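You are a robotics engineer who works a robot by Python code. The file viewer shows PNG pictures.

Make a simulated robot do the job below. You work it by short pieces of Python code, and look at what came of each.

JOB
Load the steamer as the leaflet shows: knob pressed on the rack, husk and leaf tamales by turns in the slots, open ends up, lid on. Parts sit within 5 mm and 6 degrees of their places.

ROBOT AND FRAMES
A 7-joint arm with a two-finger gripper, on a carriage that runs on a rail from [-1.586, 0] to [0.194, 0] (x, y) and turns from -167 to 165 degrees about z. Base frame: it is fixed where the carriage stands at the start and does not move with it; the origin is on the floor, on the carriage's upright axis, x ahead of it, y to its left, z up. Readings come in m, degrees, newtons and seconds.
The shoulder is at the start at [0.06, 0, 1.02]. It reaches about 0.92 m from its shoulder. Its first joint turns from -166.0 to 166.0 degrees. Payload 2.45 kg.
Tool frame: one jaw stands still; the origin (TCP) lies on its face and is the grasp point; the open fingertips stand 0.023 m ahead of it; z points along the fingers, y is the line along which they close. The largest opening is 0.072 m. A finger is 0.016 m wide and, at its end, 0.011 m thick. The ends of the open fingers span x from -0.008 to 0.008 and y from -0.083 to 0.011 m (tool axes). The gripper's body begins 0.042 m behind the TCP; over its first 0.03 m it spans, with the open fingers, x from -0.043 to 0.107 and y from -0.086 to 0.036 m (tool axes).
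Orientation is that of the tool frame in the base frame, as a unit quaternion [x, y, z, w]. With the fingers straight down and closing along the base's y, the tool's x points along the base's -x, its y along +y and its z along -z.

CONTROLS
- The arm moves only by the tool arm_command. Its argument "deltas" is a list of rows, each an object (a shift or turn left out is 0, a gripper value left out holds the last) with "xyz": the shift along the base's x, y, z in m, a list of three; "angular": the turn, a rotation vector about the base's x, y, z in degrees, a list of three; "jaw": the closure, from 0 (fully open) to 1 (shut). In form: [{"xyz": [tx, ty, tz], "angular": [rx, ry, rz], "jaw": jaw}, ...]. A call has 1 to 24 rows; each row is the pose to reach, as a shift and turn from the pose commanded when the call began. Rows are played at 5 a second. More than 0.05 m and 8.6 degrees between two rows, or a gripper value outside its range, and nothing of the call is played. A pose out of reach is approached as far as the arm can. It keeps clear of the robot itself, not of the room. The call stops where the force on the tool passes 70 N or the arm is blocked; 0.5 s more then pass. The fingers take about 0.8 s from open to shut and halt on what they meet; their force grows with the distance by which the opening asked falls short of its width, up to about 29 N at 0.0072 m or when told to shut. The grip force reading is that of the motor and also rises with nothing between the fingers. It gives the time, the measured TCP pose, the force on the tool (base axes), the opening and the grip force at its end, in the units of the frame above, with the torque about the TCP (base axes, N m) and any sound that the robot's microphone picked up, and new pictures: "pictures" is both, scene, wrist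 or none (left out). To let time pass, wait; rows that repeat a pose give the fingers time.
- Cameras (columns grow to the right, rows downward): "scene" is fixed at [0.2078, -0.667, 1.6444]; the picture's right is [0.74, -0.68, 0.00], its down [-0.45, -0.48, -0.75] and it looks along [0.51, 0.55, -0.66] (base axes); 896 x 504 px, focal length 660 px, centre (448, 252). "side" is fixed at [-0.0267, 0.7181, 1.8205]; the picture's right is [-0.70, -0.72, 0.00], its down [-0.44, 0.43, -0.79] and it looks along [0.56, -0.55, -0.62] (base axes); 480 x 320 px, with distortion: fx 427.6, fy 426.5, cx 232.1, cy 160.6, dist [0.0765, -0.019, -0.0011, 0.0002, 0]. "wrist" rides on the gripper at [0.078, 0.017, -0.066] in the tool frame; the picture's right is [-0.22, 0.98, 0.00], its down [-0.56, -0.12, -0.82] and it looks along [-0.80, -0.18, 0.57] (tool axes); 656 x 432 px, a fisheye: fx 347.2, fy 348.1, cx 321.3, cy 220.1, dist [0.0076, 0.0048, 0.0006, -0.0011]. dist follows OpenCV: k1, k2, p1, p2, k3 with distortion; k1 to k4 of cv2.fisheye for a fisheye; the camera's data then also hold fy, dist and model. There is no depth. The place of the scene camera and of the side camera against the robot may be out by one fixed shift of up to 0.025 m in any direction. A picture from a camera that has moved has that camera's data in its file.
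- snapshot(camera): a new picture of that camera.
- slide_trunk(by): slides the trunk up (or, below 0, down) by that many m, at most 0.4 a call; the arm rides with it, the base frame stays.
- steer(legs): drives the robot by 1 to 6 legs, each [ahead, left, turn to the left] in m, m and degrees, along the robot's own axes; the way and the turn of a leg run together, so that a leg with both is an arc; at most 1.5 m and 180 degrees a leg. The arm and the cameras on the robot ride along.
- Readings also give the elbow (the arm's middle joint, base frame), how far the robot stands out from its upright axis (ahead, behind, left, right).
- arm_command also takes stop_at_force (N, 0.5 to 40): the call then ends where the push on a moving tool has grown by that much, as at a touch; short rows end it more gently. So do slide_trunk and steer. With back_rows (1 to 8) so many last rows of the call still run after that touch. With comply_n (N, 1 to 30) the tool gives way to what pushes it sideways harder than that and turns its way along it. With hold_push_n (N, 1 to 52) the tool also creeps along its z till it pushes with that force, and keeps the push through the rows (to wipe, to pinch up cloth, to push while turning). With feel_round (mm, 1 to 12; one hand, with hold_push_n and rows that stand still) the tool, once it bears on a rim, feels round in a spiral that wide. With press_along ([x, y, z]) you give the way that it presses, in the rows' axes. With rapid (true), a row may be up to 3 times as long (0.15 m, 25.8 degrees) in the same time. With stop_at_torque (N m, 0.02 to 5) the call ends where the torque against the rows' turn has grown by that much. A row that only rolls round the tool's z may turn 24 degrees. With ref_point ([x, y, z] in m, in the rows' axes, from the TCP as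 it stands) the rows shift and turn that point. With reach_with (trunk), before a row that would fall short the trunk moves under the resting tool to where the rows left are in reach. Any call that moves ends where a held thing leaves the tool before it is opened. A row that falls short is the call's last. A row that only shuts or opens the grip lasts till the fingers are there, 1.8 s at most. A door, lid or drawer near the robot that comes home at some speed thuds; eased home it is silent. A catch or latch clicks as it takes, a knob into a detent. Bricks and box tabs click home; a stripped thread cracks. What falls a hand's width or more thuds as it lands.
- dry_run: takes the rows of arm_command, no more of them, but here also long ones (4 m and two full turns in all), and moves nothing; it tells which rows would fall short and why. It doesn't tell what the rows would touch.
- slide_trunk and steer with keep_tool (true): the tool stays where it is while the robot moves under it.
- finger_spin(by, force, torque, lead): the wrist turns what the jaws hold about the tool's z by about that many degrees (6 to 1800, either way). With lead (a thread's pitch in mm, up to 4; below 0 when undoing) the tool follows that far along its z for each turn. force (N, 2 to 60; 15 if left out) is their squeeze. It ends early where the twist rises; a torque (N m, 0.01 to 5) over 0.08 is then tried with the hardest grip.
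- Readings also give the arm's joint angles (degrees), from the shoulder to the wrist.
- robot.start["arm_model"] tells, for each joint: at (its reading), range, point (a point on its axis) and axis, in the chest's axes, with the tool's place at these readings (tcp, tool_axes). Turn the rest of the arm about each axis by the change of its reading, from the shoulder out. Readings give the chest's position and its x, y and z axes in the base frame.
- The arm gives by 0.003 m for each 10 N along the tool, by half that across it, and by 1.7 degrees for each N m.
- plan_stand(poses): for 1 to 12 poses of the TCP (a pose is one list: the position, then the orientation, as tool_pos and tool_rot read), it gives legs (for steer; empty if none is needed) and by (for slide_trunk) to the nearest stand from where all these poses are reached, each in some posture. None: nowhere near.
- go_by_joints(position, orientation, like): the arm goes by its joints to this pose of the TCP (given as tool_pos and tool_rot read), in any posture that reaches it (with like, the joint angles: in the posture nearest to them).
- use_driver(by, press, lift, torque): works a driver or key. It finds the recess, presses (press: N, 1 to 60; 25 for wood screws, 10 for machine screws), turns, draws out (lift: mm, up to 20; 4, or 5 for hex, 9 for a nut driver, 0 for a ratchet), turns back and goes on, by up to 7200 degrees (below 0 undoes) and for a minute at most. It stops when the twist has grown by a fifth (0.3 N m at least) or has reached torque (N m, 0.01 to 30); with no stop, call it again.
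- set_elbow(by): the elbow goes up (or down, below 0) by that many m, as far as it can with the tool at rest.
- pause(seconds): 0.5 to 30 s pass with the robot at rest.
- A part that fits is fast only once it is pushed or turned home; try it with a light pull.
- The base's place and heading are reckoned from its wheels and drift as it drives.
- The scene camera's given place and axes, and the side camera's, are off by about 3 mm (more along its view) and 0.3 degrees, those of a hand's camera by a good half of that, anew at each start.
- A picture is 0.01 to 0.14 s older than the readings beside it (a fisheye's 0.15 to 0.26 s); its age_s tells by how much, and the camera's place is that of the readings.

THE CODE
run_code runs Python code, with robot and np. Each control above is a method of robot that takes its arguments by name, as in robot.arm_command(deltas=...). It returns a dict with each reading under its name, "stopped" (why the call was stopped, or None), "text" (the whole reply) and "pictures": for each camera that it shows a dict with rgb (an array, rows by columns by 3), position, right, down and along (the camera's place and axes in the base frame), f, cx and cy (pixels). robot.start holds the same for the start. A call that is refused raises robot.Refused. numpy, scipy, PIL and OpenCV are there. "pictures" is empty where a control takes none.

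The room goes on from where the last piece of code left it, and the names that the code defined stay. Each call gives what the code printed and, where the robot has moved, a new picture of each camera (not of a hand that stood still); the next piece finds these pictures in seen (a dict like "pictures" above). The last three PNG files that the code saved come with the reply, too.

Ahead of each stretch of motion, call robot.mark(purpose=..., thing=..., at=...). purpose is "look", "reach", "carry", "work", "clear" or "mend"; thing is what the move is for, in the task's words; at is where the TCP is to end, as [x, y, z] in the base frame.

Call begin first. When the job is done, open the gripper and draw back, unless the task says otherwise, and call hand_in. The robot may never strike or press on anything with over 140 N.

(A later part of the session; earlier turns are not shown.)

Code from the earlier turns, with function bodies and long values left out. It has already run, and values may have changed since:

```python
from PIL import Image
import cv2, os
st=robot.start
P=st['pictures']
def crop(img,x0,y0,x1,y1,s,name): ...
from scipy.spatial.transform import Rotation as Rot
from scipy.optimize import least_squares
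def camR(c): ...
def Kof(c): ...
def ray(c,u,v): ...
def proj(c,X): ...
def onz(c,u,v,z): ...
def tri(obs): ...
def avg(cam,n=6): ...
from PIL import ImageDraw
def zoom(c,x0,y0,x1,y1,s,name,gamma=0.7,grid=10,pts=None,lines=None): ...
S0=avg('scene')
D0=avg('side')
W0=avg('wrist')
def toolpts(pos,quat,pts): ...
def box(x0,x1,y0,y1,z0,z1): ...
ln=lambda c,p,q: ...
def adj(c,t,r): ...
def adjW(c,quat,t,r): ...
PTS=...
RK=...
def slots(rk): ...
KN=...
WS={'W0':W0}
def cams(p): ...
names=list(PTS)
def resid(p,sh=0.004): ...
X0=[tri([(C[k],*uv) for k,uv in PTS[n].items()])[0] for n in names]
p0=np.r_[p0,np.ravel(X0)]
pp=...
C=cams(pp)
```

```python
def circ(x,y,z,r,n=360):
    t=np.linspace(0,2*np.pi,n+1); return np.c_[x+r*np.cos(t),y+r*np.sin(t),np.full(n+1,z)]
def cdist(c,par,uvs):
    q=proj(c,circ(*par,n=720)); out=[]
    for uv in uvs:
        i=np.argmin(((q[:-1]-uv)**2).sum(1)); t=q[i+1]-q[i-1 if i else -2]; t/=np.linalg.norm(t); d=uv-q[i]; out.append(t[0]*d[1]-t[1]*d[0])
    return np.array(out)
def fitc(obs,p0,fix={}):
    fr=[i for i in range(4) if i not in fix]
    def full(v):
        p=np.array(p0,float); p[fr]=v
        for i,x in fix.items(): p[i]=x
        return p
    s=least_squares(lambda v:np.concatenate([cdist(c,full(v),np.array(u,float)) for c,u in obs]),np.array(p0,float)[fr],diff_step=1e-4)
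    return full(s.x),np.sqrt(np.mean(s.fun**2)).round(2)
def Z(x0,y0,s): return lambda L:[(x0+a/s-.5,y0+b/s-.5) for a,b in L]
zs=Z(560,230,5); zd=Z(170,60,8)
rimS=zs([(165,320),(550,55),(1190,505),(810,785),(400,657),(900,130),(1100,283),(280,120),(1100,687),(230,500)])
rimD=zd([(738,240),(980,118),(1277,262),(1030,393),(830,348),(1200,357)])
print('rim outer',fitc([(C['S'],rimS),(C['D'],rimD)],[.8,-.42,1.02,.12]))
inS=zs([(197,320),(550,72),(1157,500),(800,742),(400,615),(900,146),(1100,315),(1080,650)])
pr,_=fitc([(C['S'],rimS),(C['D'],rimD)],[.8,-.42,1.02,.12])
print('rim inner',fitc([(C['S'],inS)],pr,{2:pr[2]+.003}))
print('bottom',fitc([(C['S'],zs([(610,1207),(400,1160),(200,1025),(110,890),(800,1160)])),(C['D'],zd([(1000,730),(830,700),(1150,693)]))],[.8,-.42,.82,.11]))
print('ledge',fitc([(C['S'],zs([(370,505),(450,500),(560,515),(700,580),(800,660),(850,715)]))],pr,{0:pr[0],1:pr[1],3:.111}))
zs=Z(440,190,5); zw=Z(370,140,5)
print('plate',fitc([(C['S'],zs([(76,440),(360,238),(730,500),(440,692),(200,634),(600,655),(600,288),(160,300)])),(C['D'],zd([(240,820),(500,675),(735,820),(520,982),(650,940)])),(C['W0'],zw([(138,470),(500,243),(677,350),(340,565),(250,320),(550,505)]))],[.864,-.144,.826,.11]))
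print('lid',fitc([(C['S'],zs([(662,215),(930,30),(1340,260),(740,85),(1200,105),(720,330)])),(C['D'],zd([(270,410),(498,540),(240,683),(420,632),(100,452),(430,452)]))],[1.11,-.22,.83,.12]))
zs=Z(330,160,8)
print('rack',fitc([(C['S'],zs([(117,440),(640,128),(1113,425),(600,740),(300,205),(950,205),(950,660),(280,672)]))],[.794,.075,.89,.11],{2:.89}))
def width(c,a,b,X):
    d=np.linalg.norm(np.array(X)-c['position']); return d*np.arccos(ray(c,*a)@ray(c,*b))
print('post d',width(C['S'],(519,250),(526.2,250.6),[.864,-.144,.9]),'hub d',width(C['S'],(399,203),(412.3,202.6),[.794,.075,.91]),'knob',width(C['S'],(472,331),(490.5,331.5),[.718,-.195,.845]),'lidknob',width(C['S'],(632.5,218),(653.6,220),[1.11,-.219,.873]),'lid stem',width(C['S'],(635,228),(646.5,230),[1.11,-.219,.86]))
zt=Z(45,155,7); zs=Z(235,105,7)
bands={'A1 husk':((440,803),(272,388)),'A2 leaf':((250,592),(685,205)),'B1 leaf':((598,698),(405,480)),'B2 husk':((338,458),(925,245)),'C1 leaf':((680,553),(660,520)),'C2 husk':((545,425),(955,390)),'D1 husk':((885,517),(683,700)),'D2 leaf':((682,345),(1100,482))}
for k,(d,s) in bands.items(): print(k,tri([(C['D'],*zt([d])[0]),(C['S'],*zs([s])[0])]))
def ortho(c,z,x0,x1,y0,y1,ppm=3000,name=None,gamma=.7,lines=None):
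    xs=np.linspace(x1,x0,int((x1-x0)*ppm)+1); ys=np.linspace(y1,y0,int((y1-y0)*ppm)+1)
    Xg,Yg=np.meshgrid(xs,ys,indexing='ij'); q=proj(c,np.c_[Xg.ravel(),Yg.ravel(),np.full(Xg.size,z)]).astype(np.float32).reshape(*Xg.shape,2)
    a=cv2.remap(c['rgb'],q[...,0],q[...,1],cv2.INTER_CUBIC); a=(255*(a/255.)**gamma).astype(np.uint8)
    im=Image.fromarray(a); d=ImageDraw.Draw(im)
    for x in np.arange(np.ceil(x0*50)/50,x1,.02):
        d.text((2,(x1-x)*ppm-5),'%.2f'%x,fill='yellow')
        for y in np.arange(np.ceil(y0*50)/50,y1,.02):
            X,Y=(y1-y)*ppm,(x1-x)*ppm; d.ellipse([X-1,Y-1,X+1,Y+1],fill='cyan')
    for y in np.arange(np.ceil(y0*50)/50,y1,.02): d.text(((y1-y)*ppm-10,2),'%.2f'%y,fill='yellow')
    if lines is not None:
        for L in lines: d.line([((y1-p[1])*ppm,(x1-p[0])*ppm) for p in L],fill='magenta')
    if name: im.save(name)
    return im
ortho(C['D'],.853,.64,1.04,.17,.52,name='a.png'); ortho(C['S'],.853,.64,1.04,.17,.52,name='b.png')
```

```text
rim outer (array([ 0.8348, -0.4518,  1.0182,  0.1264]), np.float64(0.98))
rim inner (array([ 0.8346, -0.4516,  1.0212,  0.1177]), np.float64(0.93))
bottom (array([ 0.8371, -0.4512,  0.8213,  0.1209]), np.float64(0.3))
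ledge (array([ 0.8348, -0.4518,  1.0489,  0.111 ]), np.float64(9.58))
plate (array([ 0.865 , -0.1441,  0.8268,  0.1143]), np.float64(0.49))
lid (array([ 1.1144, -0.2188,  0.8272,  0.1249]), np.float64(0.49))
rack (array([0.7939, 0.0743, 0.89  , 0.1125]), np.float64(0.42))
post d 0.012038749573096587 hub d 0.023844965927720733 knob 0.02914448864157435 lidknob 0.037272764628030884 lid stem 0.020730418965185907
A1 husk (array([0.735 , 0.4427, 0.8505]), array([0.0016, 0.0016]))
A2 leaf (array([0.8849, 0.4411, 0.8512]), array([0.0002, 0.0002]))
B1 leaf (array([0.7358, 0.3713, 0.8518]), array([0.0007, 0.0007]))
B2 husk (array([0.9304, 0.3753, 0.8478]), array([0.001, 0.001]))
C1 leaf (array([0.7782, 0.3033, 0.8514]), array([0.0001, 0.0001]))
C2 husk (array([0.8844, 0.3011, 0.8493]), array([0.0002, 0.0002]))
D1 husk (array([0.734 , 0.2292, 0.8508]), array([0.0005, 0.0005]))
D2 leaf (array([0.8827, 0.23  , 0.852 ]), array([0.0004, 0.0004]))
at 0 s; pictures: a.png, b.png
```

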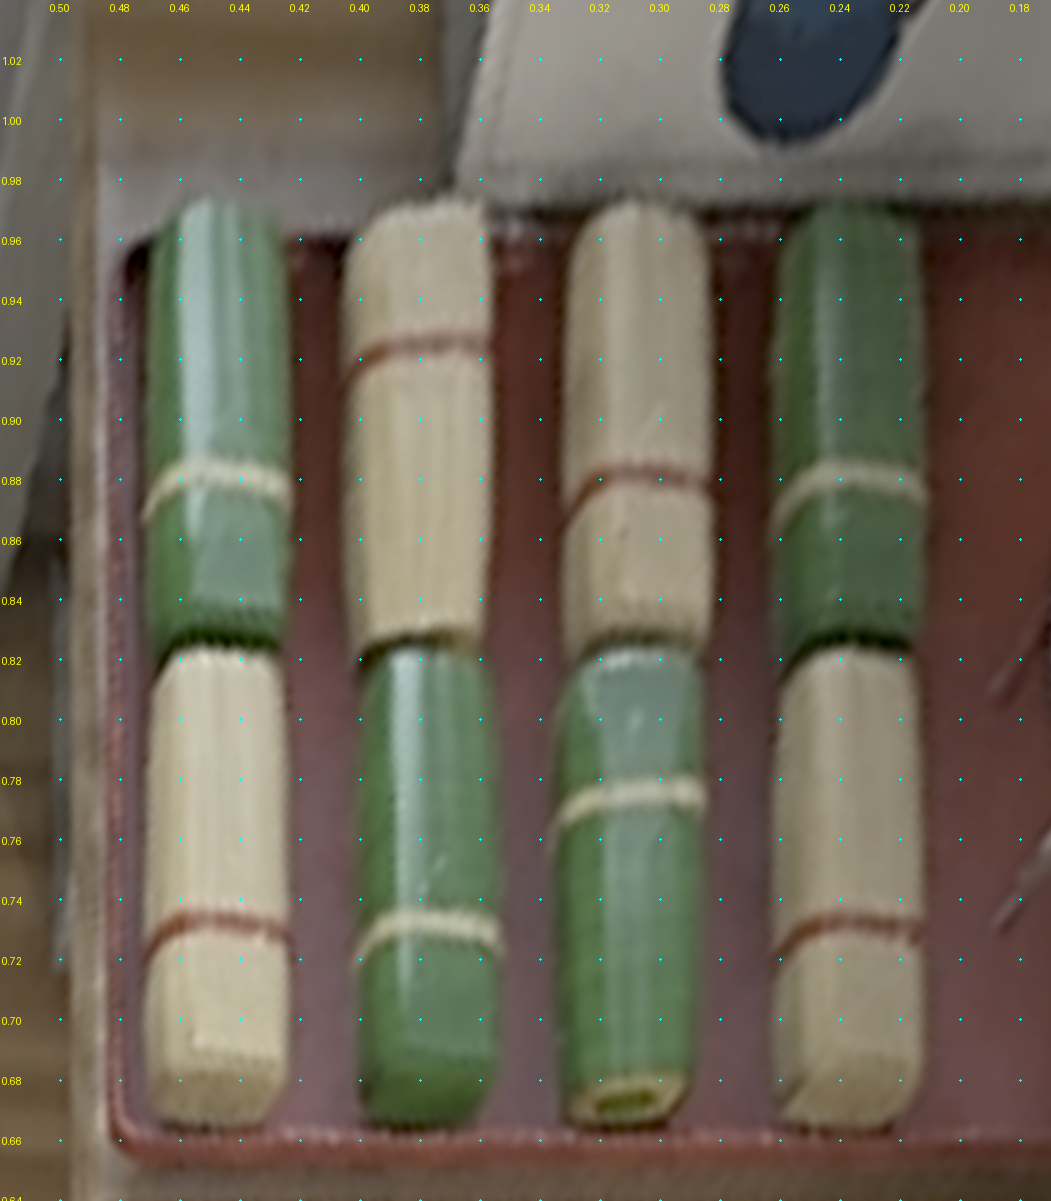

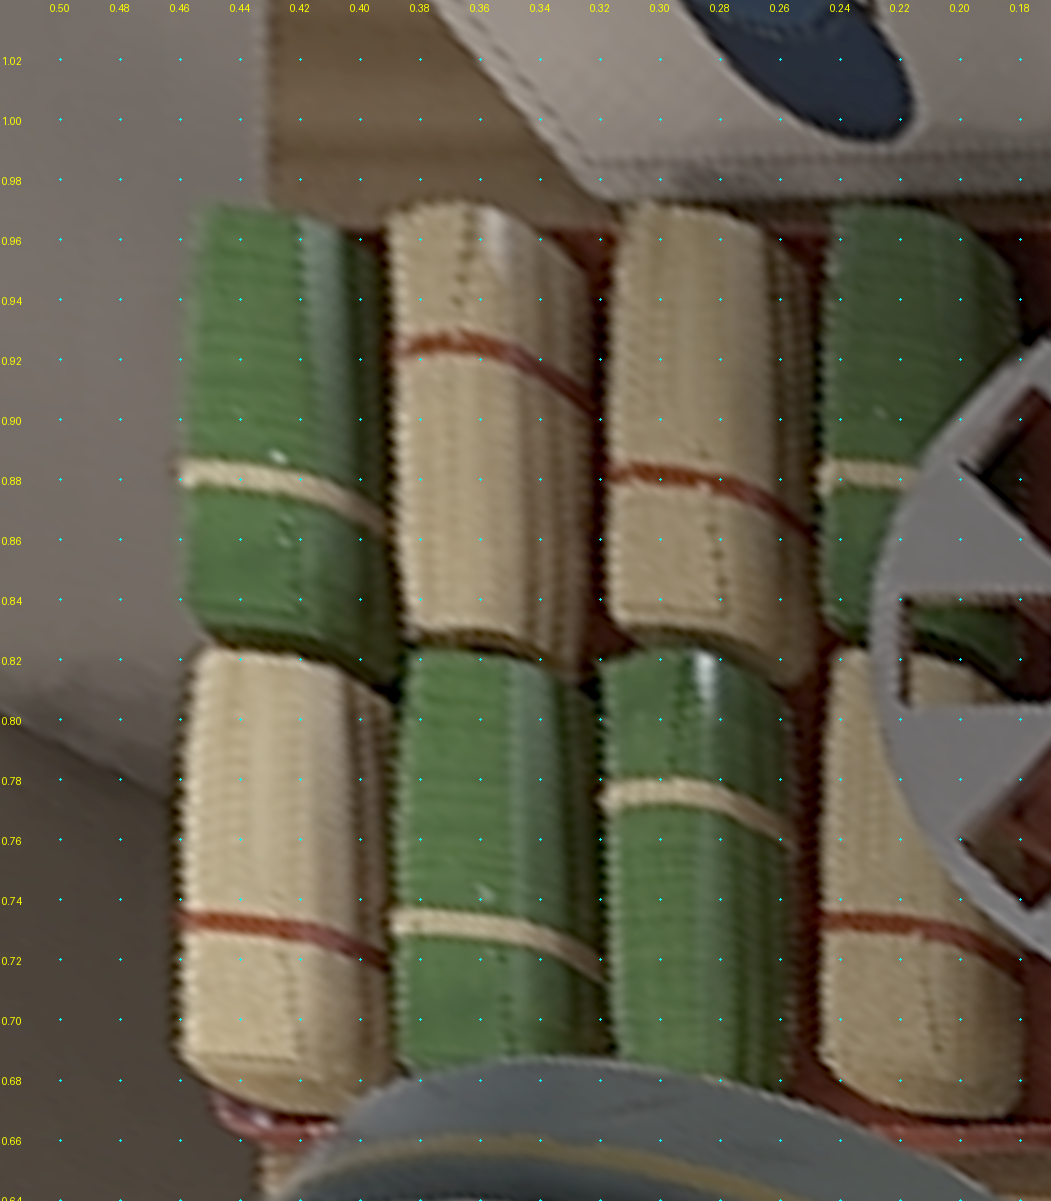

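```python
LP=np.array([pp[28+3*names.index(n):31+3*names.index(n)] for n in('lf1','lf2','lf3','lf4','lf5')])
lo=LP.mean(0); ln_=np.linalg.svd(LP-lo)[2][2]; ln_*=-np.sign(ln_[0]); lu=np.cross([0,0,1],ln_); lu/=np.linalg.norm(lu); lv=np.cross(ln_,lu)
print(lo,ln_,lu,lv)
def rect(c,u0,u1,v0,v1,ppm,gain=1.):
    U,V=np.meshgrid(np.linspace(u0,u1,int((u1-u0)*ppm)),np.linspace(v1,v0,int((v1-v0)*ppm)))
    q=proj(c,lo+U.reshape(-1,1)*lu+V.reshape(-1,1)*lv).astype(np.float32).reshape(*U.shape,2)
    a=cv2.remap(c['rgb'],q[...,0],q[...,1],cv2.INTER_LANCZOS4).astype(float); a=a/np.percentile(a,97)*235
    return np.clip(a,0,255).astype(np.uint8)
Image.fromarray(rect(C['S'],-.26,.19,-.07,.12,3400)).save('a.png')
Image.fromarray(rect(C['W0'],-.26,.19,-.07,.12,3400)).save('b.png')
zs=Z(560,230,5)
for nm,a,b in(('h1',(108,228),(858,445)),('h2',(235,122),(740,385))): print(nm,tri([(C['S'],*zs([a])[0]),(C['D'],*zd([b])[0])]))
for z in(.985,.99):
    H=[onz(C['S'],*uv,z) for uv in zs([(100,225),(235,118),(1135,880),(1262,718)])]; print(np.array(H)); d=(H[0]+H[1]-H[2]-H[3])/2; print(np.degrees(np.arctan2(d[1],d[0])),np.mean(H,0))
for r in(.108,.112,.116): print('ledge',fitc([(C['S'],zs([(370,505),(450,500),(560,515),(700,580),(800,660),(850,715)]))],[pr[0],pr[1],.86,r],{0:pr[0],1:pr[1],3:r}))
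for uv in((443.5,7),(607.5,72),(397.5,139),(540.5,222.5)):
    d=ray(C['S'],*uv); print('leaflet corner',C['S']['position']+d*((lo-C['S']['position'])@ln_)/(d@ln_))
print(robot.dry_run(deltas=[{'xyz':[.2,.15,0],'angular':[0,0,-90]},{'xyz':[.3,.15,-.1],'angular':[0,0,-175]}]))
print(robot.dry_run(deltas=[{'xyz':[x-.3376,.3024,-.3]} for x in(.74,.76,.77,.78,.785,.79,.795,.8)])['text'])
```

```text
[1.0897 0.1171 0.9655] [-0.868  -0.0199  0.4962] [ 0.0229 -0.9997  0.    ] [0.496  0.0114 0.8682]
h1 (array([ 0.7952, -0.3065,  0.991 ]), array([0.0028, 0.0028]))
h2 (array([ 0.8607, -0.3027,  0.9922]), array([0.0005, 0.0005]))
[[ 0.8038 -0.2995  0.985 ]
 [ 0.8688 -0.2977  0.985 ]
 [ 0.8052 -0.6034  0.985 ]
 [ 0.873  -0.6022  0.985 ]]
90.5291084134346 [ 0.8377 -0.4507  0.985 ]
[[ 0.7992 -0.3024  0.99  ]
 [ 0.8636 -0.3006  0.99  ]
 [ 0.8006 -0.6039  0.99  ]
 [ 0.8678 -0.6027  0.99  ]]
90.52910841343461 [ 0.8328 -0.4524  0.99  ]
ledge (array([ 0.8348, -0.4518,  0.8472,  0.108 ]), np.float64(0.92))
ledge (array([ 0.8348, -0.4518,  0.8426,  0.112 ]), np.float64(1.03))
ledge (array([ 0.8348, -0.4518,  0.838 ,  0.116 ]), np.float64(1.16))
leaflet corner [1.1528 0.3642 1.0859]
leaflet corner [ 1.1625 -0.0594  1.0858]
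leaflet corner [1.0034 0.3593 0.8244]
leaflet corner [ 1.013  -0.063   0.8242]
{'stopped': None, 'text': 'every row is in reach', 'every row is in reach': '', 'pictures': {}}
would fall short: row 8 (row 8: the arm is stretched; short by 0.006 m and 0.0 degrees; no clear posture reaches the last pose from here; it does with the tool turned by [21.0, -21.0, 0.0] degrees about the base axes; with reach_with the robot looks for a place from which the rows are in reach)
at 0 s; pictures: scene, wrist, side, a.png, b.png
```

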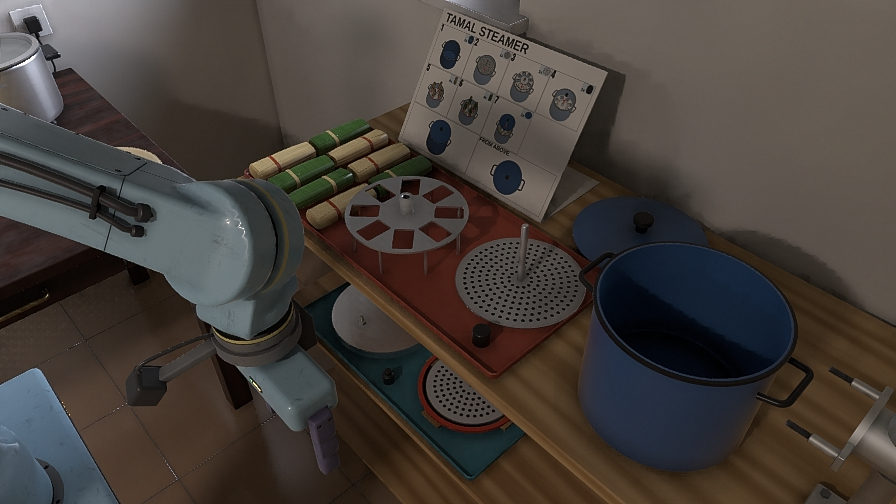

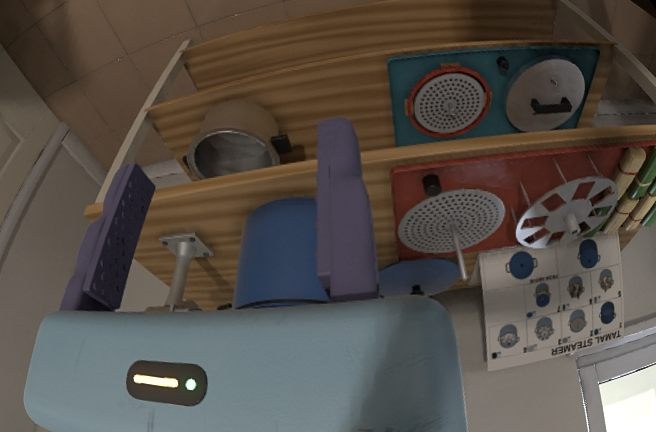

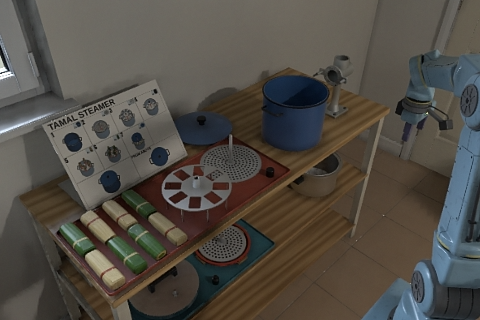

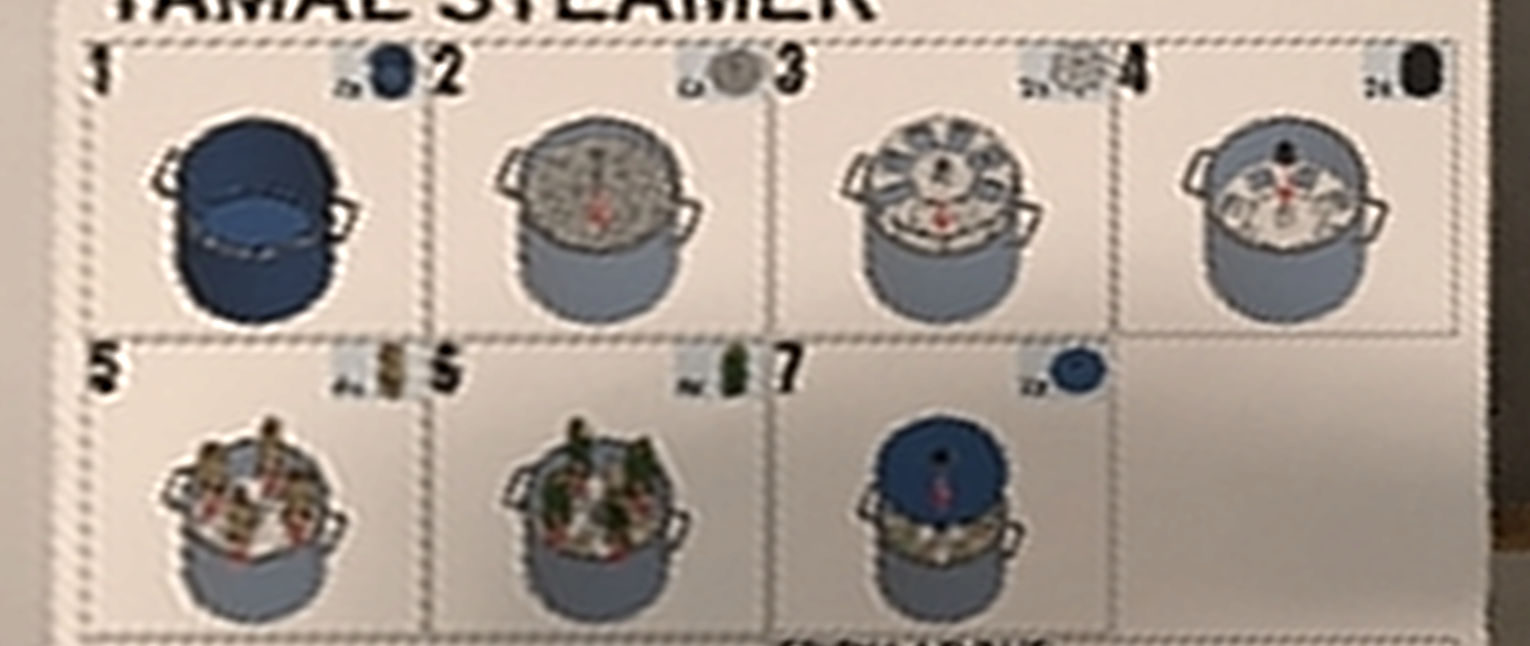

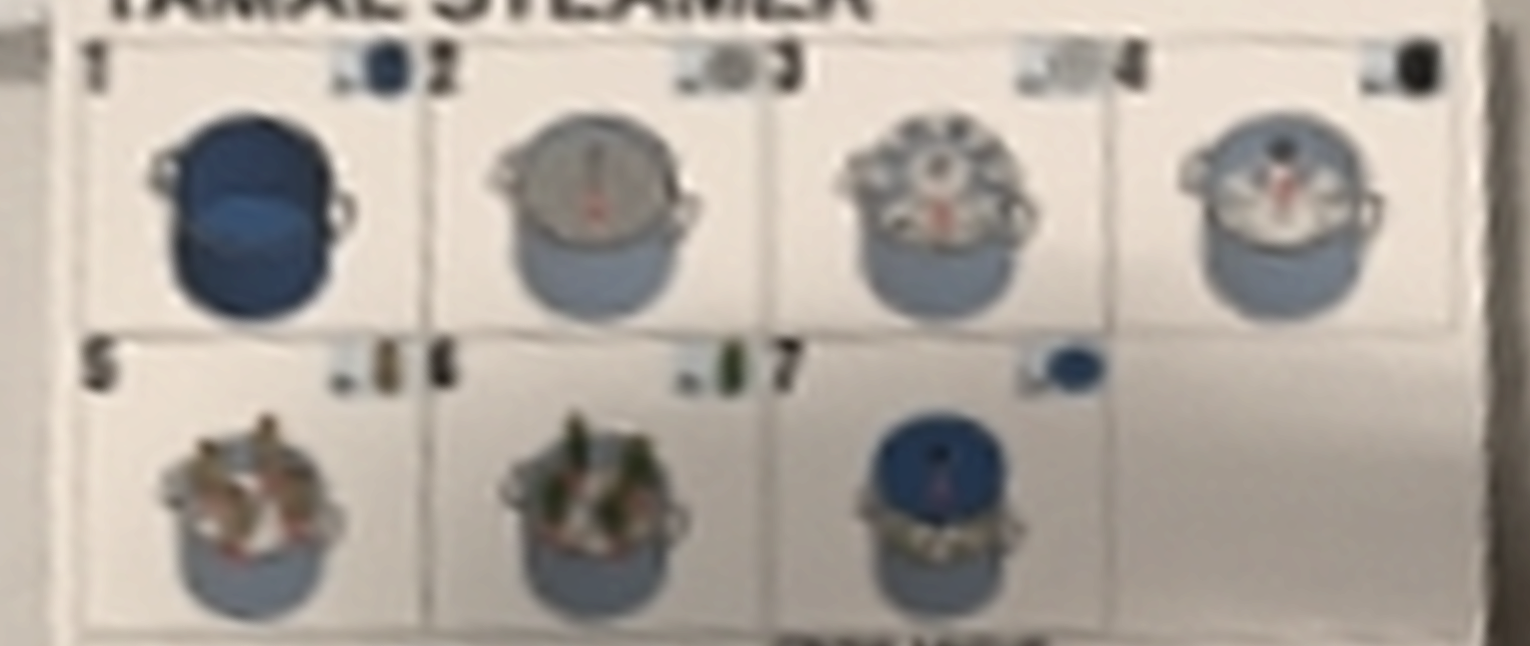

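```python
from scipy.spatial.transform import Slerp
from scipy.ndimage import gaussian_filter1d
AM=st['arm_model']
def fk(q):
    R=np.eye(3); t=np.zeros(3); pts=[]; axs=[]
    for i in range(7):
        p=np.array(AM['point'][i]); a=np.array(AM['axis'][i]); a=a/np.linalg.norm(a)
        pts.append(R@p+t); axs.append(R@a)
        Ri=Rot.from_rotvec(a*np.radians(q[i]-AM['at'][i])).as_matrix()
        t=R@(p-Ri@p)+t; R=R@Ri
    return R@np.array(AM['tcp'])+t,Rot.from_matrix(R@np.array(AM['tool_axes']).T),np.array(pts),np.array(axs)
cur=st
def show(r):
    global cur; cur=r
    print({k:r.get(k) for k in('stopped','clock','tool_pos','tool_rot','wrist_force','torque','finger_gap','finger_force','joint angles','elbow','chest position')})
    for l in r['text'].split('\n'):
        if not l.startswith(('clock','tool_','wrist_force','torque','finger_','joint angles','elbow','trunk travel','robot x','stands out','chest')): print('  >',l)
    return r
robot.mark(purpose='reach',thing='steamer plate',at=[0.86,-0.15,0.94])
show(robot.slide_trunk(by=0.087))
r=show(robot.steer(legs=[[0.194,0,0],[0,0,-15]])); print(r['text'])
```

```text
{'stopped': None, 'clock': 1.6, 'tool_pos': [0.3378, -0.3019, 1.2266], 'tool_rot': [0.0, 1.0, 0.0, 0.0], 'wrist_force': [0.2, 0.3, -0.3], 'torque': [-0.01, 0.0, 0.02], 'finger_gap': 0.072, 'finger_force': 0.0, 'joint angles': [48.0, 8.6, 0.6, 105.1, -22.3, 78.4, -69.5], 'elbow': [0.1274, -0.0747, 1.502], 'chest position': [-0.0002, 0.0004, 1.1075]}
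{'stopped': None, 'clock': 4.3, 'tool_pos': [0.4372, -0.3804, 1.2278], 'tool_rot': [0.132, 0.991, 0.0, 0.0], 'wrist_force': [-0.5, 0.3, -0.6], 'torque': [0.02, -0.02, -0.02], 'finger_gap': 0.072, 'finger_force': 0.1, 'joint angles': [48.0, 8.6, 0.7, 105.0, -22.3, 78.5, -69.5], 'elbow': [0.2945, -0.1041, 1.5043], 'chest position': [0.1912, 0.0006, 1.1069]}
clock: 4.3
tool_pos: [0.4372, -0.3804, 1.2278]
tool_rot: [0.132, 0.991, 0.0, 0.0]
wrist_force: [-0.5, 0.3, -0.6]
torque: [0.02, -0.02, -0.02]
finger_gap: 0.072
finger_force: 0.1
joint angles: [48.0, 8.6, 0.7, 105.0, -22.3, 78.5, -69.5]
elbow: [0.2945, -0.1041, 1.5043]
trunk travel left (down, up): [-0.59, 0.0]
robot x, y, heading: [0.1918, 0.001, -15.3]
stands out: [0.399, 1.949, 0.228, 0.639]
chest position: [0.1912, 0.0006, 1.1069]
chest axes: [[0.9649, -0.2625, -0.0001], [0.2625, 0.9649, 0.0], [0.0001, 0.0, 1.0]]
at 4 s; pictures: scene, wrist, side
```

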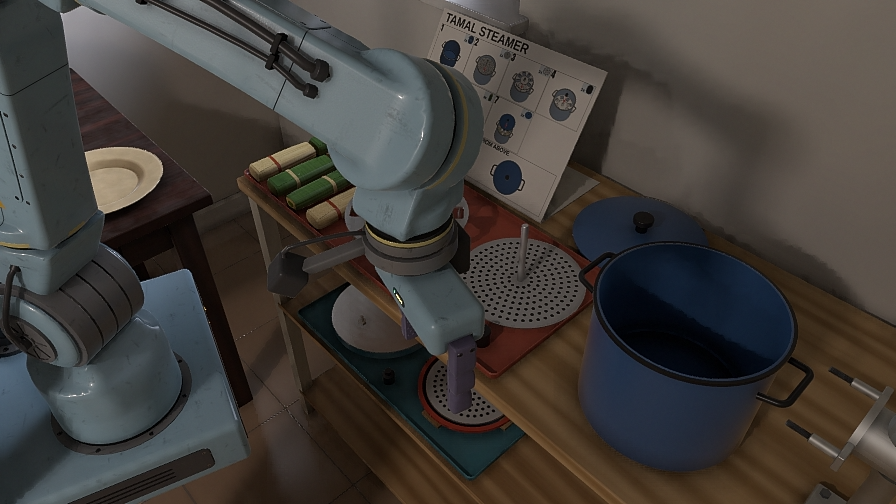

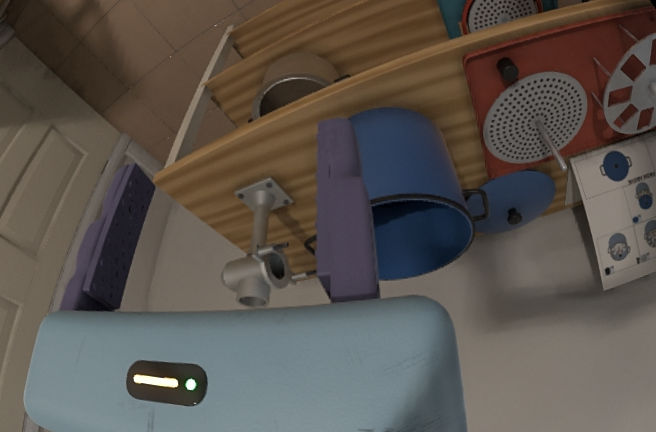

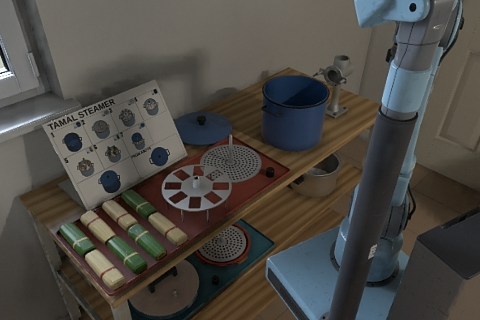

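```python
def wsnap(n=4):
    w=avg('wrist',n)
    Rc0=Rot.from_quat(st['tool_rot']).as_matrix().T@camR(P['wrist']).T
    w['quat']=Rot.from_matrix(camR(w).T@Rc0.T).as_quat(); w['tp']=np.array(cur['tool_pos']); return w
W1=wsnap(); S1=avg('scene'); print(S1['position'],W1['quat'])
zoom(W1,440,20,656,300,5,'a.png',pts=proj(adjW(W1,W1['quat'],pp[15:18],pp[18:21]),pp[28:].reshape(-1,3)))
zoom(S1,255,180,505,425,5,'b.png',lines=ln(C['S'],cur['tool_pos'],W1['quat'])[:12])
CH=np.array(cur['chest position']); CR=np.array(cur['chest axes']).T; SH=CH+CR@[.06,0,0]
def ori(c,lean=0):
    "camera (tool x) azimuth c; lean>0: fingers pitched toward the camera's azimuth (camera up)"
    return Rot.from_euler('z',c,degrees=True)*Rot.from_euler('y',-lean,degrees=True)*Rot.from_euler('x',180,degrees=True)
def swivel(pts,axs):
    w=pts[5]-pts[1]; w/=np.linalg.norm(w); up=np.array([0,0,1.]); up=up-w*(up@w); up/=np.linalg.norm(up)
    e=np.cross(w,axs[3]); return np.degrees(np.arctan2(np.cross(up,e)@w,up@e))
def ik(p,R,q0,sw=0):
    pt=CR.T@(np.array(p)-CH); Rt=Rot.from_matrix(CR.T)*R
    def f(q):
        a,b,pts,axs=fk(q); return np.r_[(a-pt)*1000,np.degrees((b*Rt.inv()).as_rotvec())*3,(swivel(pts,axs)-sw)*.1]
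    s=least_squares(f,q0,max_nfev=60); return s.x,np.linalg.norm(s.fun[:3])
def wd(p,R): return np.linalg.norm(np.array(p)+R.apply([0,0,-.1816])-SH)
def tcp(g,R,w,d): return np.array(g,float)-R.apply([0,-w/2,d])
POT=np.array([.835,-.452,0])
def slotp(a,z,r=.0768): return POT+np.array([r*np.cos(np.radians(a)),r*np.sin(np.radians(a)),z])
def rep(n,g,R,w,d=.012,sws=(0,)):
    p=tcp(g,R,w,d)
    for sw in sws:
        az=np.degrees(np.arctan2(p[1]-SH[1],p[0]-SH[0])); q,e=ik(p,R,[-az-15,70,0,40,-20,70,100],sw); q=(q+180)%360-180
        print(n,'wd %.3f'%wd(p,R),q.round(0),'err %.1f'%e)
rep('plate',[.864,-.144,.93],ori(0,22),.012); rep('plate up',POT+[0,0,1.14],ori(0,22),.012); rep('plate in',POT+[0,0,.95],ori(0,22),.012)
rep('rack',[.794,.075,.91],ori(45,22),.024); rep('knob',[.718,-.195,.84],ori(0,22),.029); rep('knob',[.718,-.195,.84],ori(30,22),.029)
rep('lid',[1.112,-.219,.868],ori(0,62),.037); rep('lid',[1.112,-.219,.868],ori(-13,62),.037); rep('lid on',POT+[0,0,1.07],ori(-13,62),.037)
for a,c,l in((0,0,42),(315,315,38),(270,270,38),(225,225,0),(45,225,-15),(180,180,0),(180,0,15),(135,135,0),(135,315,15),(90,270,15),(90,90,0)):
    for z in(1.05,.971): rep('slot %d c%d z%.2f'%(a,c,z),slotp(a,z),ori(c,l),.026)
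for n,g,t in(('D1',[.785,.23,.84],0),('A1',[.785,.441,.84],0),('B1',[.785,.371,.84],0),('D2',[.925,.23,.84],5),('C2',[.925,.301,.84],12),('A2',[.90,.441,.84],27),('B2',[.85,.371,.84],45)): rep(n,g,ori(0,t),.044,sws=(0,-40,40))
for c in(0,-30,-60,30): rep('stand c%d'%c,[.78,.05,.92],ori(c,95),.044)
```

```text
[ 0.2078 -0.667   1.6444] [ 0.1316  0.9913 -0.0003  0.0004]
plate wd 0.559 [ -1.  49.   0.  94.  13.  19. 145.] err 0.0
plate up wd 0.711 [ 26.  54.   0.  41.  -8.  81. 113.] err 0.0
plate in wd 0.678 [ 26.  63.   0.  57.   7.  52. 113.] err 0.0
rack wd 0.503 [-19.  46.   0. 106.  49.  21.  82.] err 0.0
knob wd 0.450 [ 11.  51.   0. 117. 129.  15.  19.] err 0.0
knob wd 0.480 [ 14.  53.   0. 111.  73.  22.  40.] err 0.0
lid wd 0.742 [  2.  96.  -0.  12.  52.  21. 111.] err 6.6
lid wd 0.731 [ -0.  92.  -0.  22.  21.   5. 156.] err 0.0
lid on wd 0.591 [  30.   47.    0.   86.  -62.  -35. -120.] err 0.0
slot 0 c0 z1.05 wd 0.703 [ 25.  63.   0.  46.  25.  51. 105.] err 0.0
slot 0 c0 z0.97 wd 0.698 [25. 68.  0. 49. 33. 44. 99.] err 0.0
slot 315 c315 z1.05 wd 0.694 [  22.   60.    0.   51.  -19.   38. -176.] err 0.0
slot 315 c315 z0.97 wd 0.687 [  22.   65.    0.   54.  -19.   28. -170.] err 0.0
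slot 270 c270 z1.05 wd 0.702 [  19.   62.    0.   46.  -56.   64. -124.] err 0.0
slot 270 c270 z0.97 wd 0.696 [  19.   67.    0.   50.  -58.   57. -115.] err 0.0
slot 225 c225 z1.05 wd 0.724 [  27.   65.    0.   31.  -31.  100. -119.] err 0.0
slot 225 c225 z0.97 wd 0.713 [  27.   68.    0.   40.  -25.   86. -113.] err 0.0
slot 45 c225 z1.05 wd 0.734 [  19.   75.   -0.   10.  -22.  112. -115.] err 0.0
slot 45 c225 z0.97 wd 0.724 [  19.   89.   -0.   -7.  -24.  117. -117.] err 0.0
slot 180 c180 z1.05 wd 0.676 [ 25.  53.   0.  58. -23.  82. -63.] err 0.0
slot 180 c180 z0.97 wd 0.665 [ 25.  57.   0.  63. -19.  71. -59.] err 0.0
slot 180 c0 z1.05 wd 0.656 [ 29.  50.   0.  66.  -4.  64. 112.] err 0.0
slot 180 c0 z0.97 wd 0.645 [ 29.  55.   0.  70.   1.  53. 112.] err 0.0
slot 135 c135 z1.05 wd 0.671 [ 19.  52.   0.  60. -23.  81. -13.] err 0.0
slot 135 c135 z0.97 wd 0.660 [ 19.  57.   0.  65. -19.  69.  -9.] err 0.0
slot 135 c315 z1.05 wd 0.617 [ 21.  44.   0.  78. -17.  51. 178.] err 0.0
slot 135 c315 z0.97 wd 0.606 [  21.   49.    0.   81.  -14.   40. -178.] err 0.0
slot 90 c270 z1.05 wd 0.664 [  13.   51.    0.   63.  -35.   70. -131.] err 0.0
slot 90 c270 z0.97 wd 0.653 [  13.   56.    0.   67.  -33.   60. -124.] err 0.0
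slot 90 c90 z1.05 wd 0.712 [ 16.  61.   0.  40. -28.  94.  31.] err 0.0
slot 90 c90 z0.97 wd 0.701 [ 16.  65.   0.  47. -23.  81.  36.] err 0.0
D1 wd 0.585 [ -38.   59.    0.   87.  -10.   39. -168.] err 0.0
D1 wd 0.585 [-63.  68. -43.  87.  42.  57. 147.] err 0.0
D1 wd 0.585 [ -13.   68.   43.   87.  -73.   57. -133.] err 0.0
A1 wd 0.694 [ -54.   74.   -0.   51.  -18.   65. -159.] err 0.0
A1 wd 0.694 [-69.  79. -41.  51.  25.  74. 178.] err 0.0
A1 wd 0.694 [ -40.   79.   41.   51.  -67.   74. -142.] err 0.0
B1 wd 0.652 [ -49.   67.    0.   67.  -14.   54. -160.] err 0.0
B1 wd 0.652 [-69.  74. -42.  67.  32.  66. 168.] err 0.0
B1 wd 0.652 [ -30.   74.   42.   67.  -68.   66. -136.] err 0.0
D2 wd 0.700 [ -34.   75.   -0.   48.  -19.   62. -177.] err 0.0
D2 wd 0.700 [-47.  80. -40.  48.  26.  70. 161.] err 0.0
D2 wd 0.700 [ -20.   80.   40.   47.  -68.   71. -161.] err 0.0
C2 wd 0.705 [ -40.   76.   -0.   45.  -22.   56. -166.] err 0.0
C2 wd 0.705 [-53.  81. -40.  45.  26.  62. 172.] err 0.0
C2 wd 0.705 [ -27.   81.   40.   45.  -73.   66. -151.] err 0.0
A2 wd 0.717 [ -53.   81.   -0.   37.  -37.   50. -140.] err 0.0
A2 wd 0.717 [ -63.   85.  -40.   37.   15.   50. -161.] err 0.0
A2 wd 0.717 [ -42.   85.   40.   37.  -87.   62. -131.] err 0.0
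B2 wd 0.604 [-53.  67.   0.  82.  84. -31. 142.] err 0.0
B2 wd 0.604 [-76.  75. -41.  82. -86.  -2. -34.] err 0.0
B2 wd 0.604 [-30.  75.  41.  82.  78. -63. 135.] err 0.0
stand c0 wd 0.397 [ -22.   68.    0.  128.   64. -143. -122.] err 0.0
stand c-30 wd 0.432 [ -37.   67.    0.  121.   96. -124. -130.] err 0.0
stand c-60 wd 0.513 [ -43.   69.    0.  104.  126. -116. -148.] err 0.0
stand c30 wd 0.430 [  -8.   67.    0.  121.    7. -127. -140.] err 0.0
at 4 s; pictures: a.png, b.png
```

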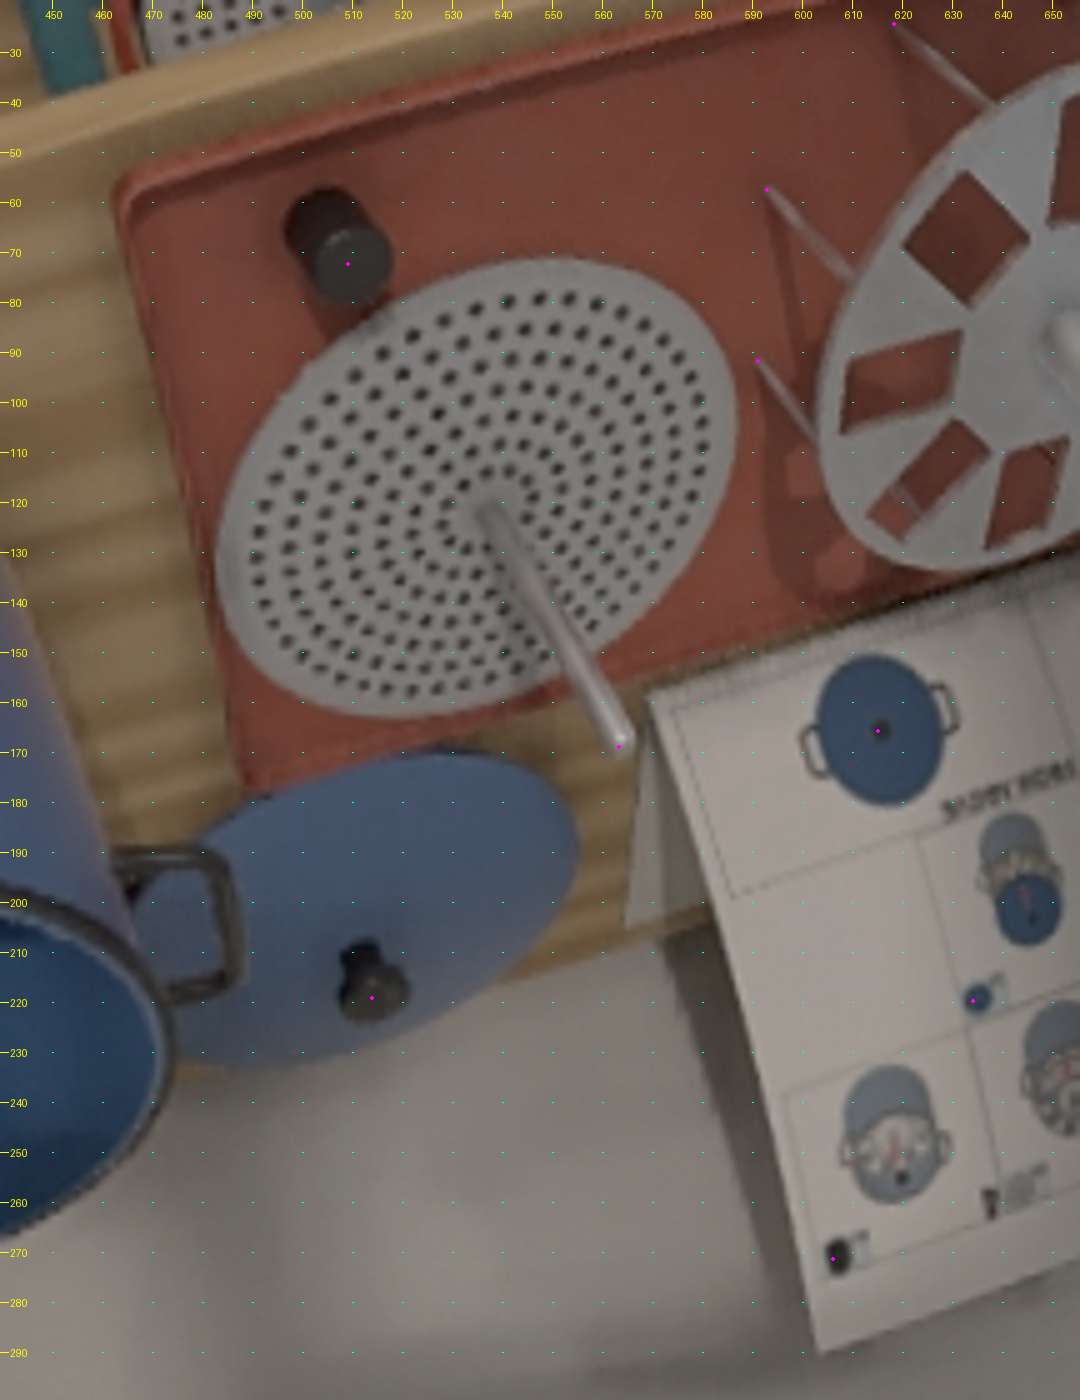

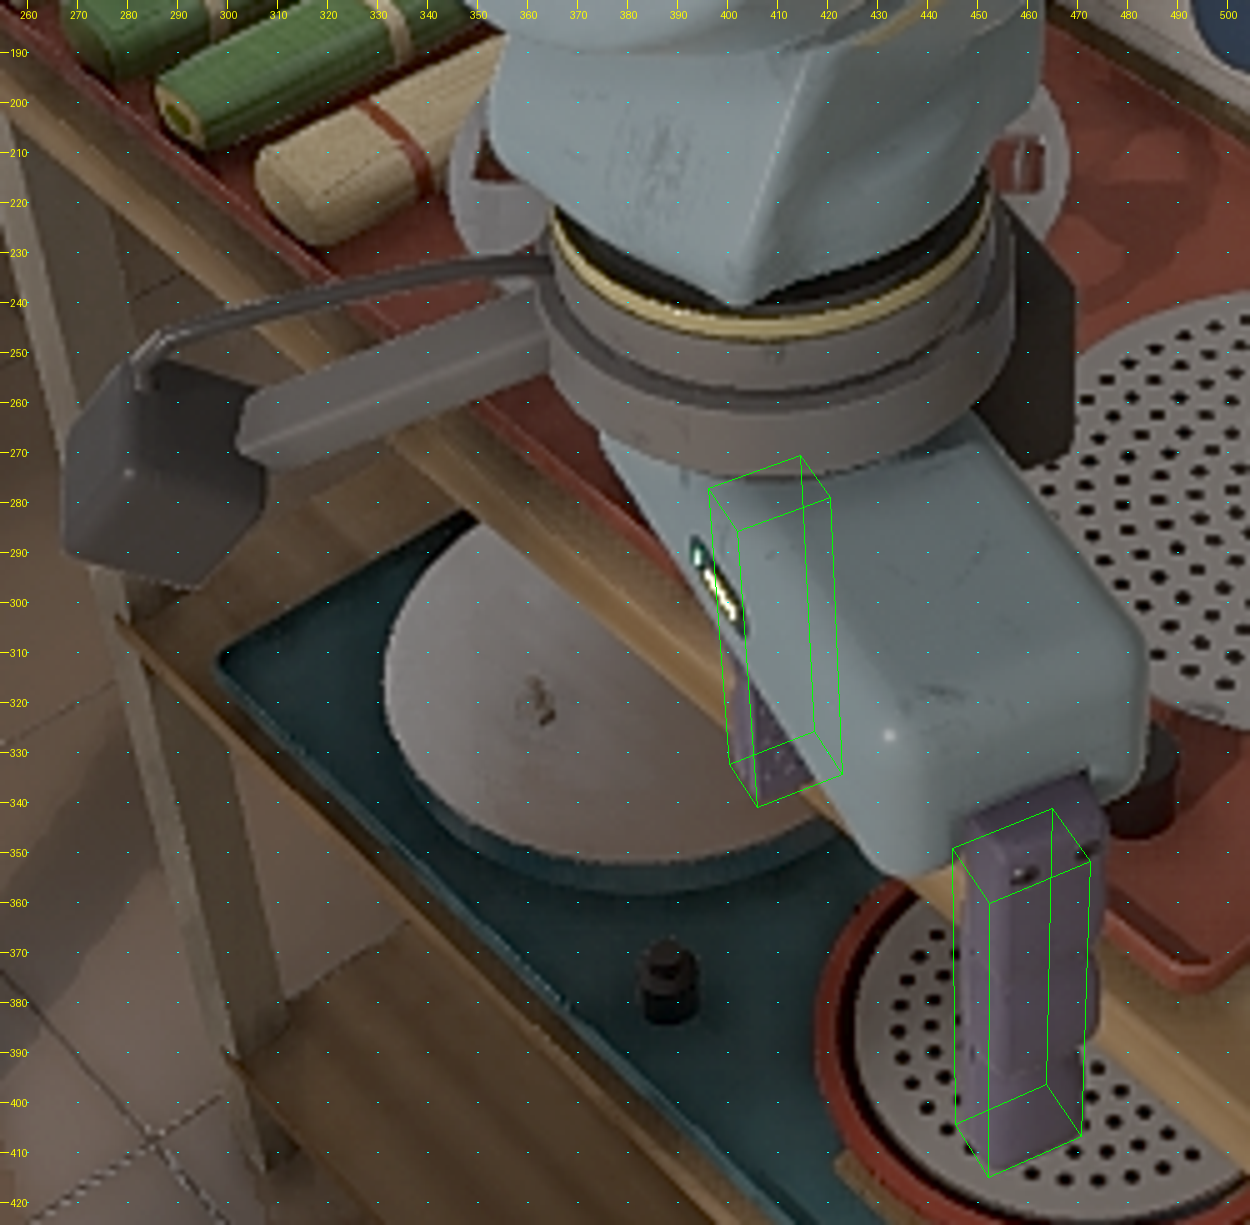

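```python
def pose():
    return np.array(cur['tool_pos']),Rot.from_quat(cur['tool_rot'])
JAW=[0.0]
def jw(gap): return float(np.clip(1-gap/.072,0,1))
def plan(wps,p0=None,R0=None,j0=None,sm=.7):
    "wps: (pos,rot[,gap[,v per row[,deg per row]]]) -> smooth list of (pos,rot,jaw)"
    if p0 is None: p0,R0=pose()
    j0=JAW[0] if j0 is None else j0; N=20; X=[]; ql=R0.as_quat()
    for w in wps:
        w=list(w)+[None]*(5-len(w)); p1=np.array(w[0],float); R1=w[1] if w[1] is not None else R0
        j1=j0 if w[2] is None else jw(w[2]); v=w[3] or .042; wv=w[4] or 8.2
        n=max(1,int(np.ceil(N*max(np.linalg.norm(p1-p0)/v,np.degrees((R1*R0.inv()).magnitude())/wv))))
        t=np.arange(0 if not X else 1,n+1)/n; Q=Slerp([0,1],Rot.concatenate([R0,R1]))(t).as_quat()
        for ti,q in zip(t,Q):
            q=q*np.sign(q@ql); ql=q; X.append(np.r_[p0+(p1-p0)*ti,q,j0+(j1-j0)*ti])
        p0,R0,j0=p1,R1,j1
    X=np.array(X); pad=int(2*sm*N); Y=gaussian_filter1d(np.vstack([X[[0]*pad],X,X[[-1]*pad]]),sm*N,axis=0,mode='nearest',truncate=2.0)
    m=int(np.ceil((len(Y)-1)/N)); out=[]
    for k in range(1,m+1):
        s=k*(len(Y)-1)/m; y=np.array([np.interp(s,np.arange(len(Y)),Y[:,i]) for i in range(8)]) if k<m else X[-1]
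        out.append((y[:3],Rot.from_quat(y[3:7]),float(np.clip(y[7],0,1))))
    return out
def rows_of(L,p0,R0): return [{'xyz':[float(x) for x in p-p0],'angular':[float(x) for x in np.degrees((R*R0.inv()).as_rotvec())],'jaw':j} for p,R,j in L]
def dry(wps):
    p0,R0=pose(); return robot.dry_run(deltas=rows_of([(np.array(w[0]),w[1],0.) for w in wps],p0,R0))['text']
def move(wps,sm=.7,check=True,**kw):
    global cur
    if check:
        t=dry(wps)
        if 'every row' not in t: raise RuntimeError(t)
    L=plan(wps,sm=sm); p0,R0=pose(); nc=int(np.ceil(len(L)/24)); per=int(np.ceil(len(L)/nc))
    for i in range(0,len(L),per):
        part=L[i:i+per]; r=robot.arm_command(deltas=rows_of(part,p0,R0),**kw); cur=r; JAW[0]=part[-1][2]; p0,R0=part[-1][:2]
        if r['stopped']: break
    show(r); p,R=pose(); print('  rows',len(L),'err mm',((p-L[-1][0])*1000).round(1),'deg',np.degrees((R*L[-1][1].inv()).as_rotvec()).round(2)); return r
def grip(gap):
    JAW[0]=jw(gap); return show(robot.arm_command(deltas=[{'jaw':JAW[0]}]))
Rp=ori(5,22); post=np.array([.864,-.144,.949])
pre=tcp(post+[0,0,.025],Rp,.03,.012)
robot.mark(purpose='reach',thing='steamer plate',at=list(tcp(post-[0,0,.018],Rp,.016,.008)))
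move([([.65,-.24,1.15],ori(85,10),.05),(pre,Rp,.035)])
W2=wsnap()
zoom(W2,0,0,656,330,2,'a.png',grid=20,pts=proj(adjW(W2,W2['quat'],pp[15:18],pp[18:21]),pp[28:].reshape(-1,3)))
```

```text
{'stopped': None, 'clock': 9.4, 'tool_pos': [0.863, -0.1586, 0.9841], 'tool_rot': [0.981, 0.042, 0.191, -0.009], 'wrist_force': [0.2, -0.8, -0.6], 'torque': [0.01, -0.02, 0.01], 'finger_gap': 0.0344, 'finger_force': 0.0, 'joint angles': [-9.1, 46.4, -14.4, 91.5, 32.6, 31.8, 118.8], 'elbow': [0.5681, -0.0582, 1.3597], 'chest position': [0.1911, 0.0007, 1.1067]}
  > joints allow a turn about the tool's z of: [90.0, -360.0]
  rows 23 err mm [ 2.2  0.7 -1. ] deg [ 0.1  -0.03 -0.08]
at 9 s; pictures: scene, wrist, side, a.png
```

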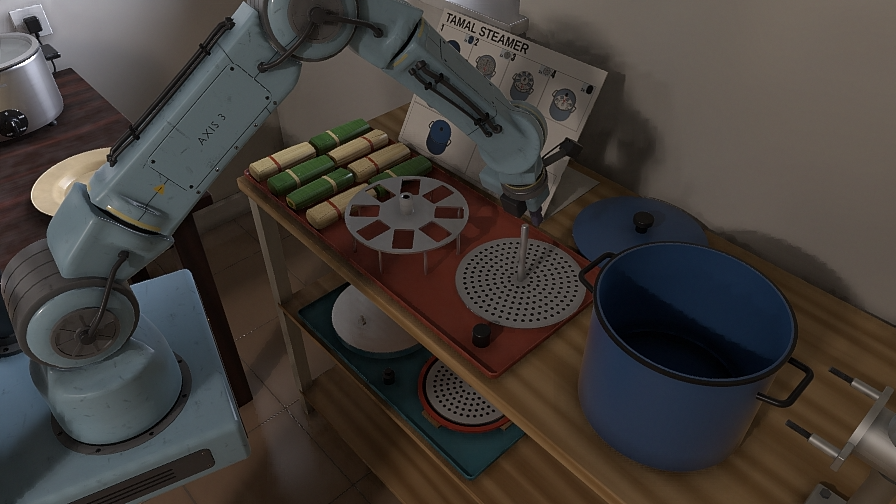

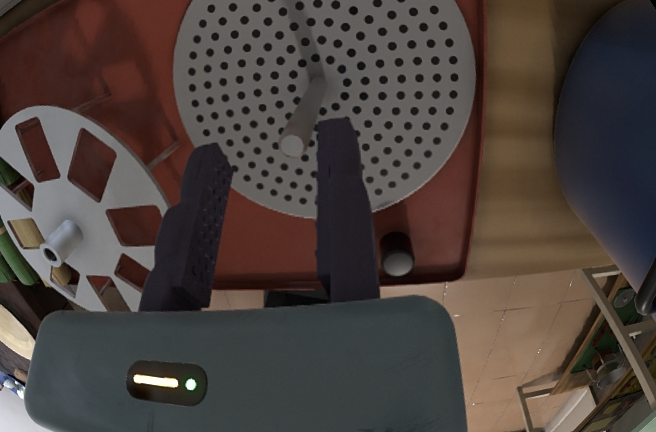

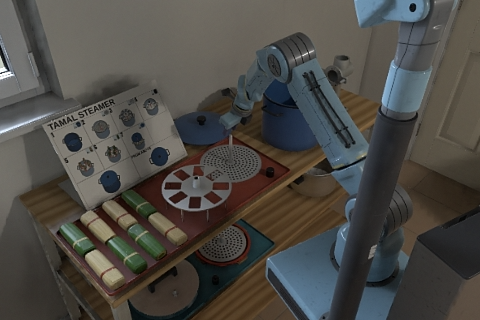

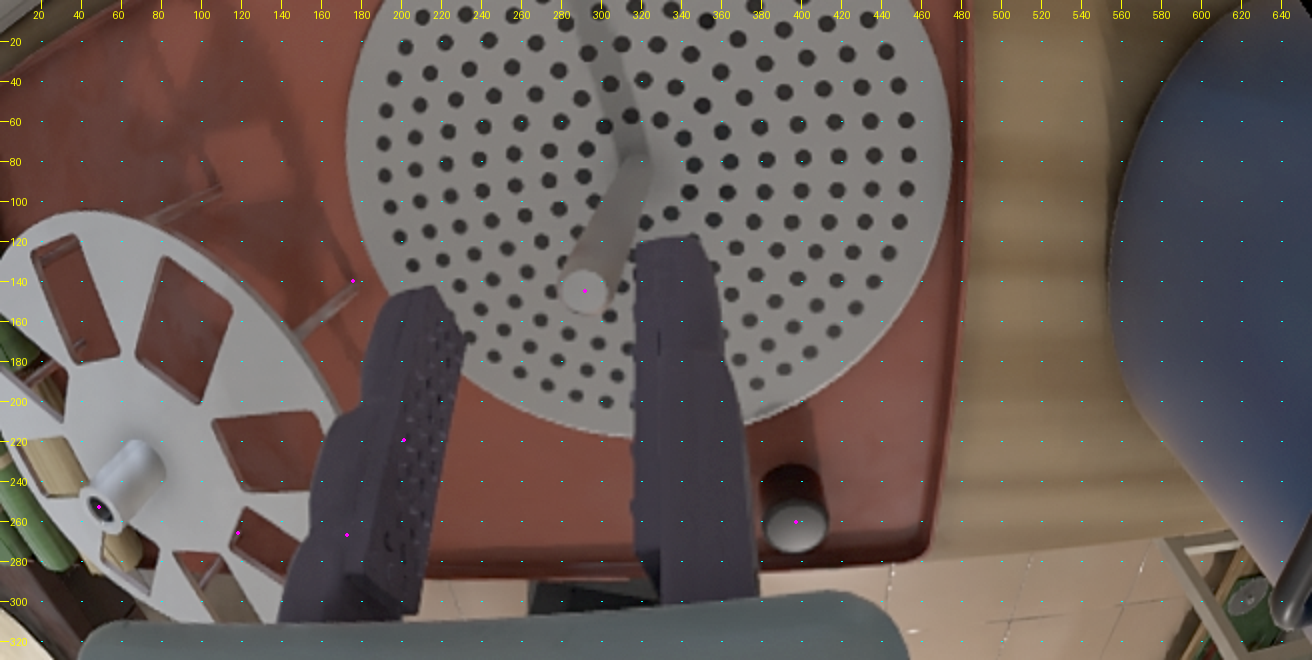

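```python
zoom(W2,0,85,200,300,6,'a.png')
zoom(W2,260,60,430,290,6,'b.png')
zoom(W1,350,170,500,290,8,'c.png')
```

```text
at 9 s; pictures: a.png, b.png, c.png
```

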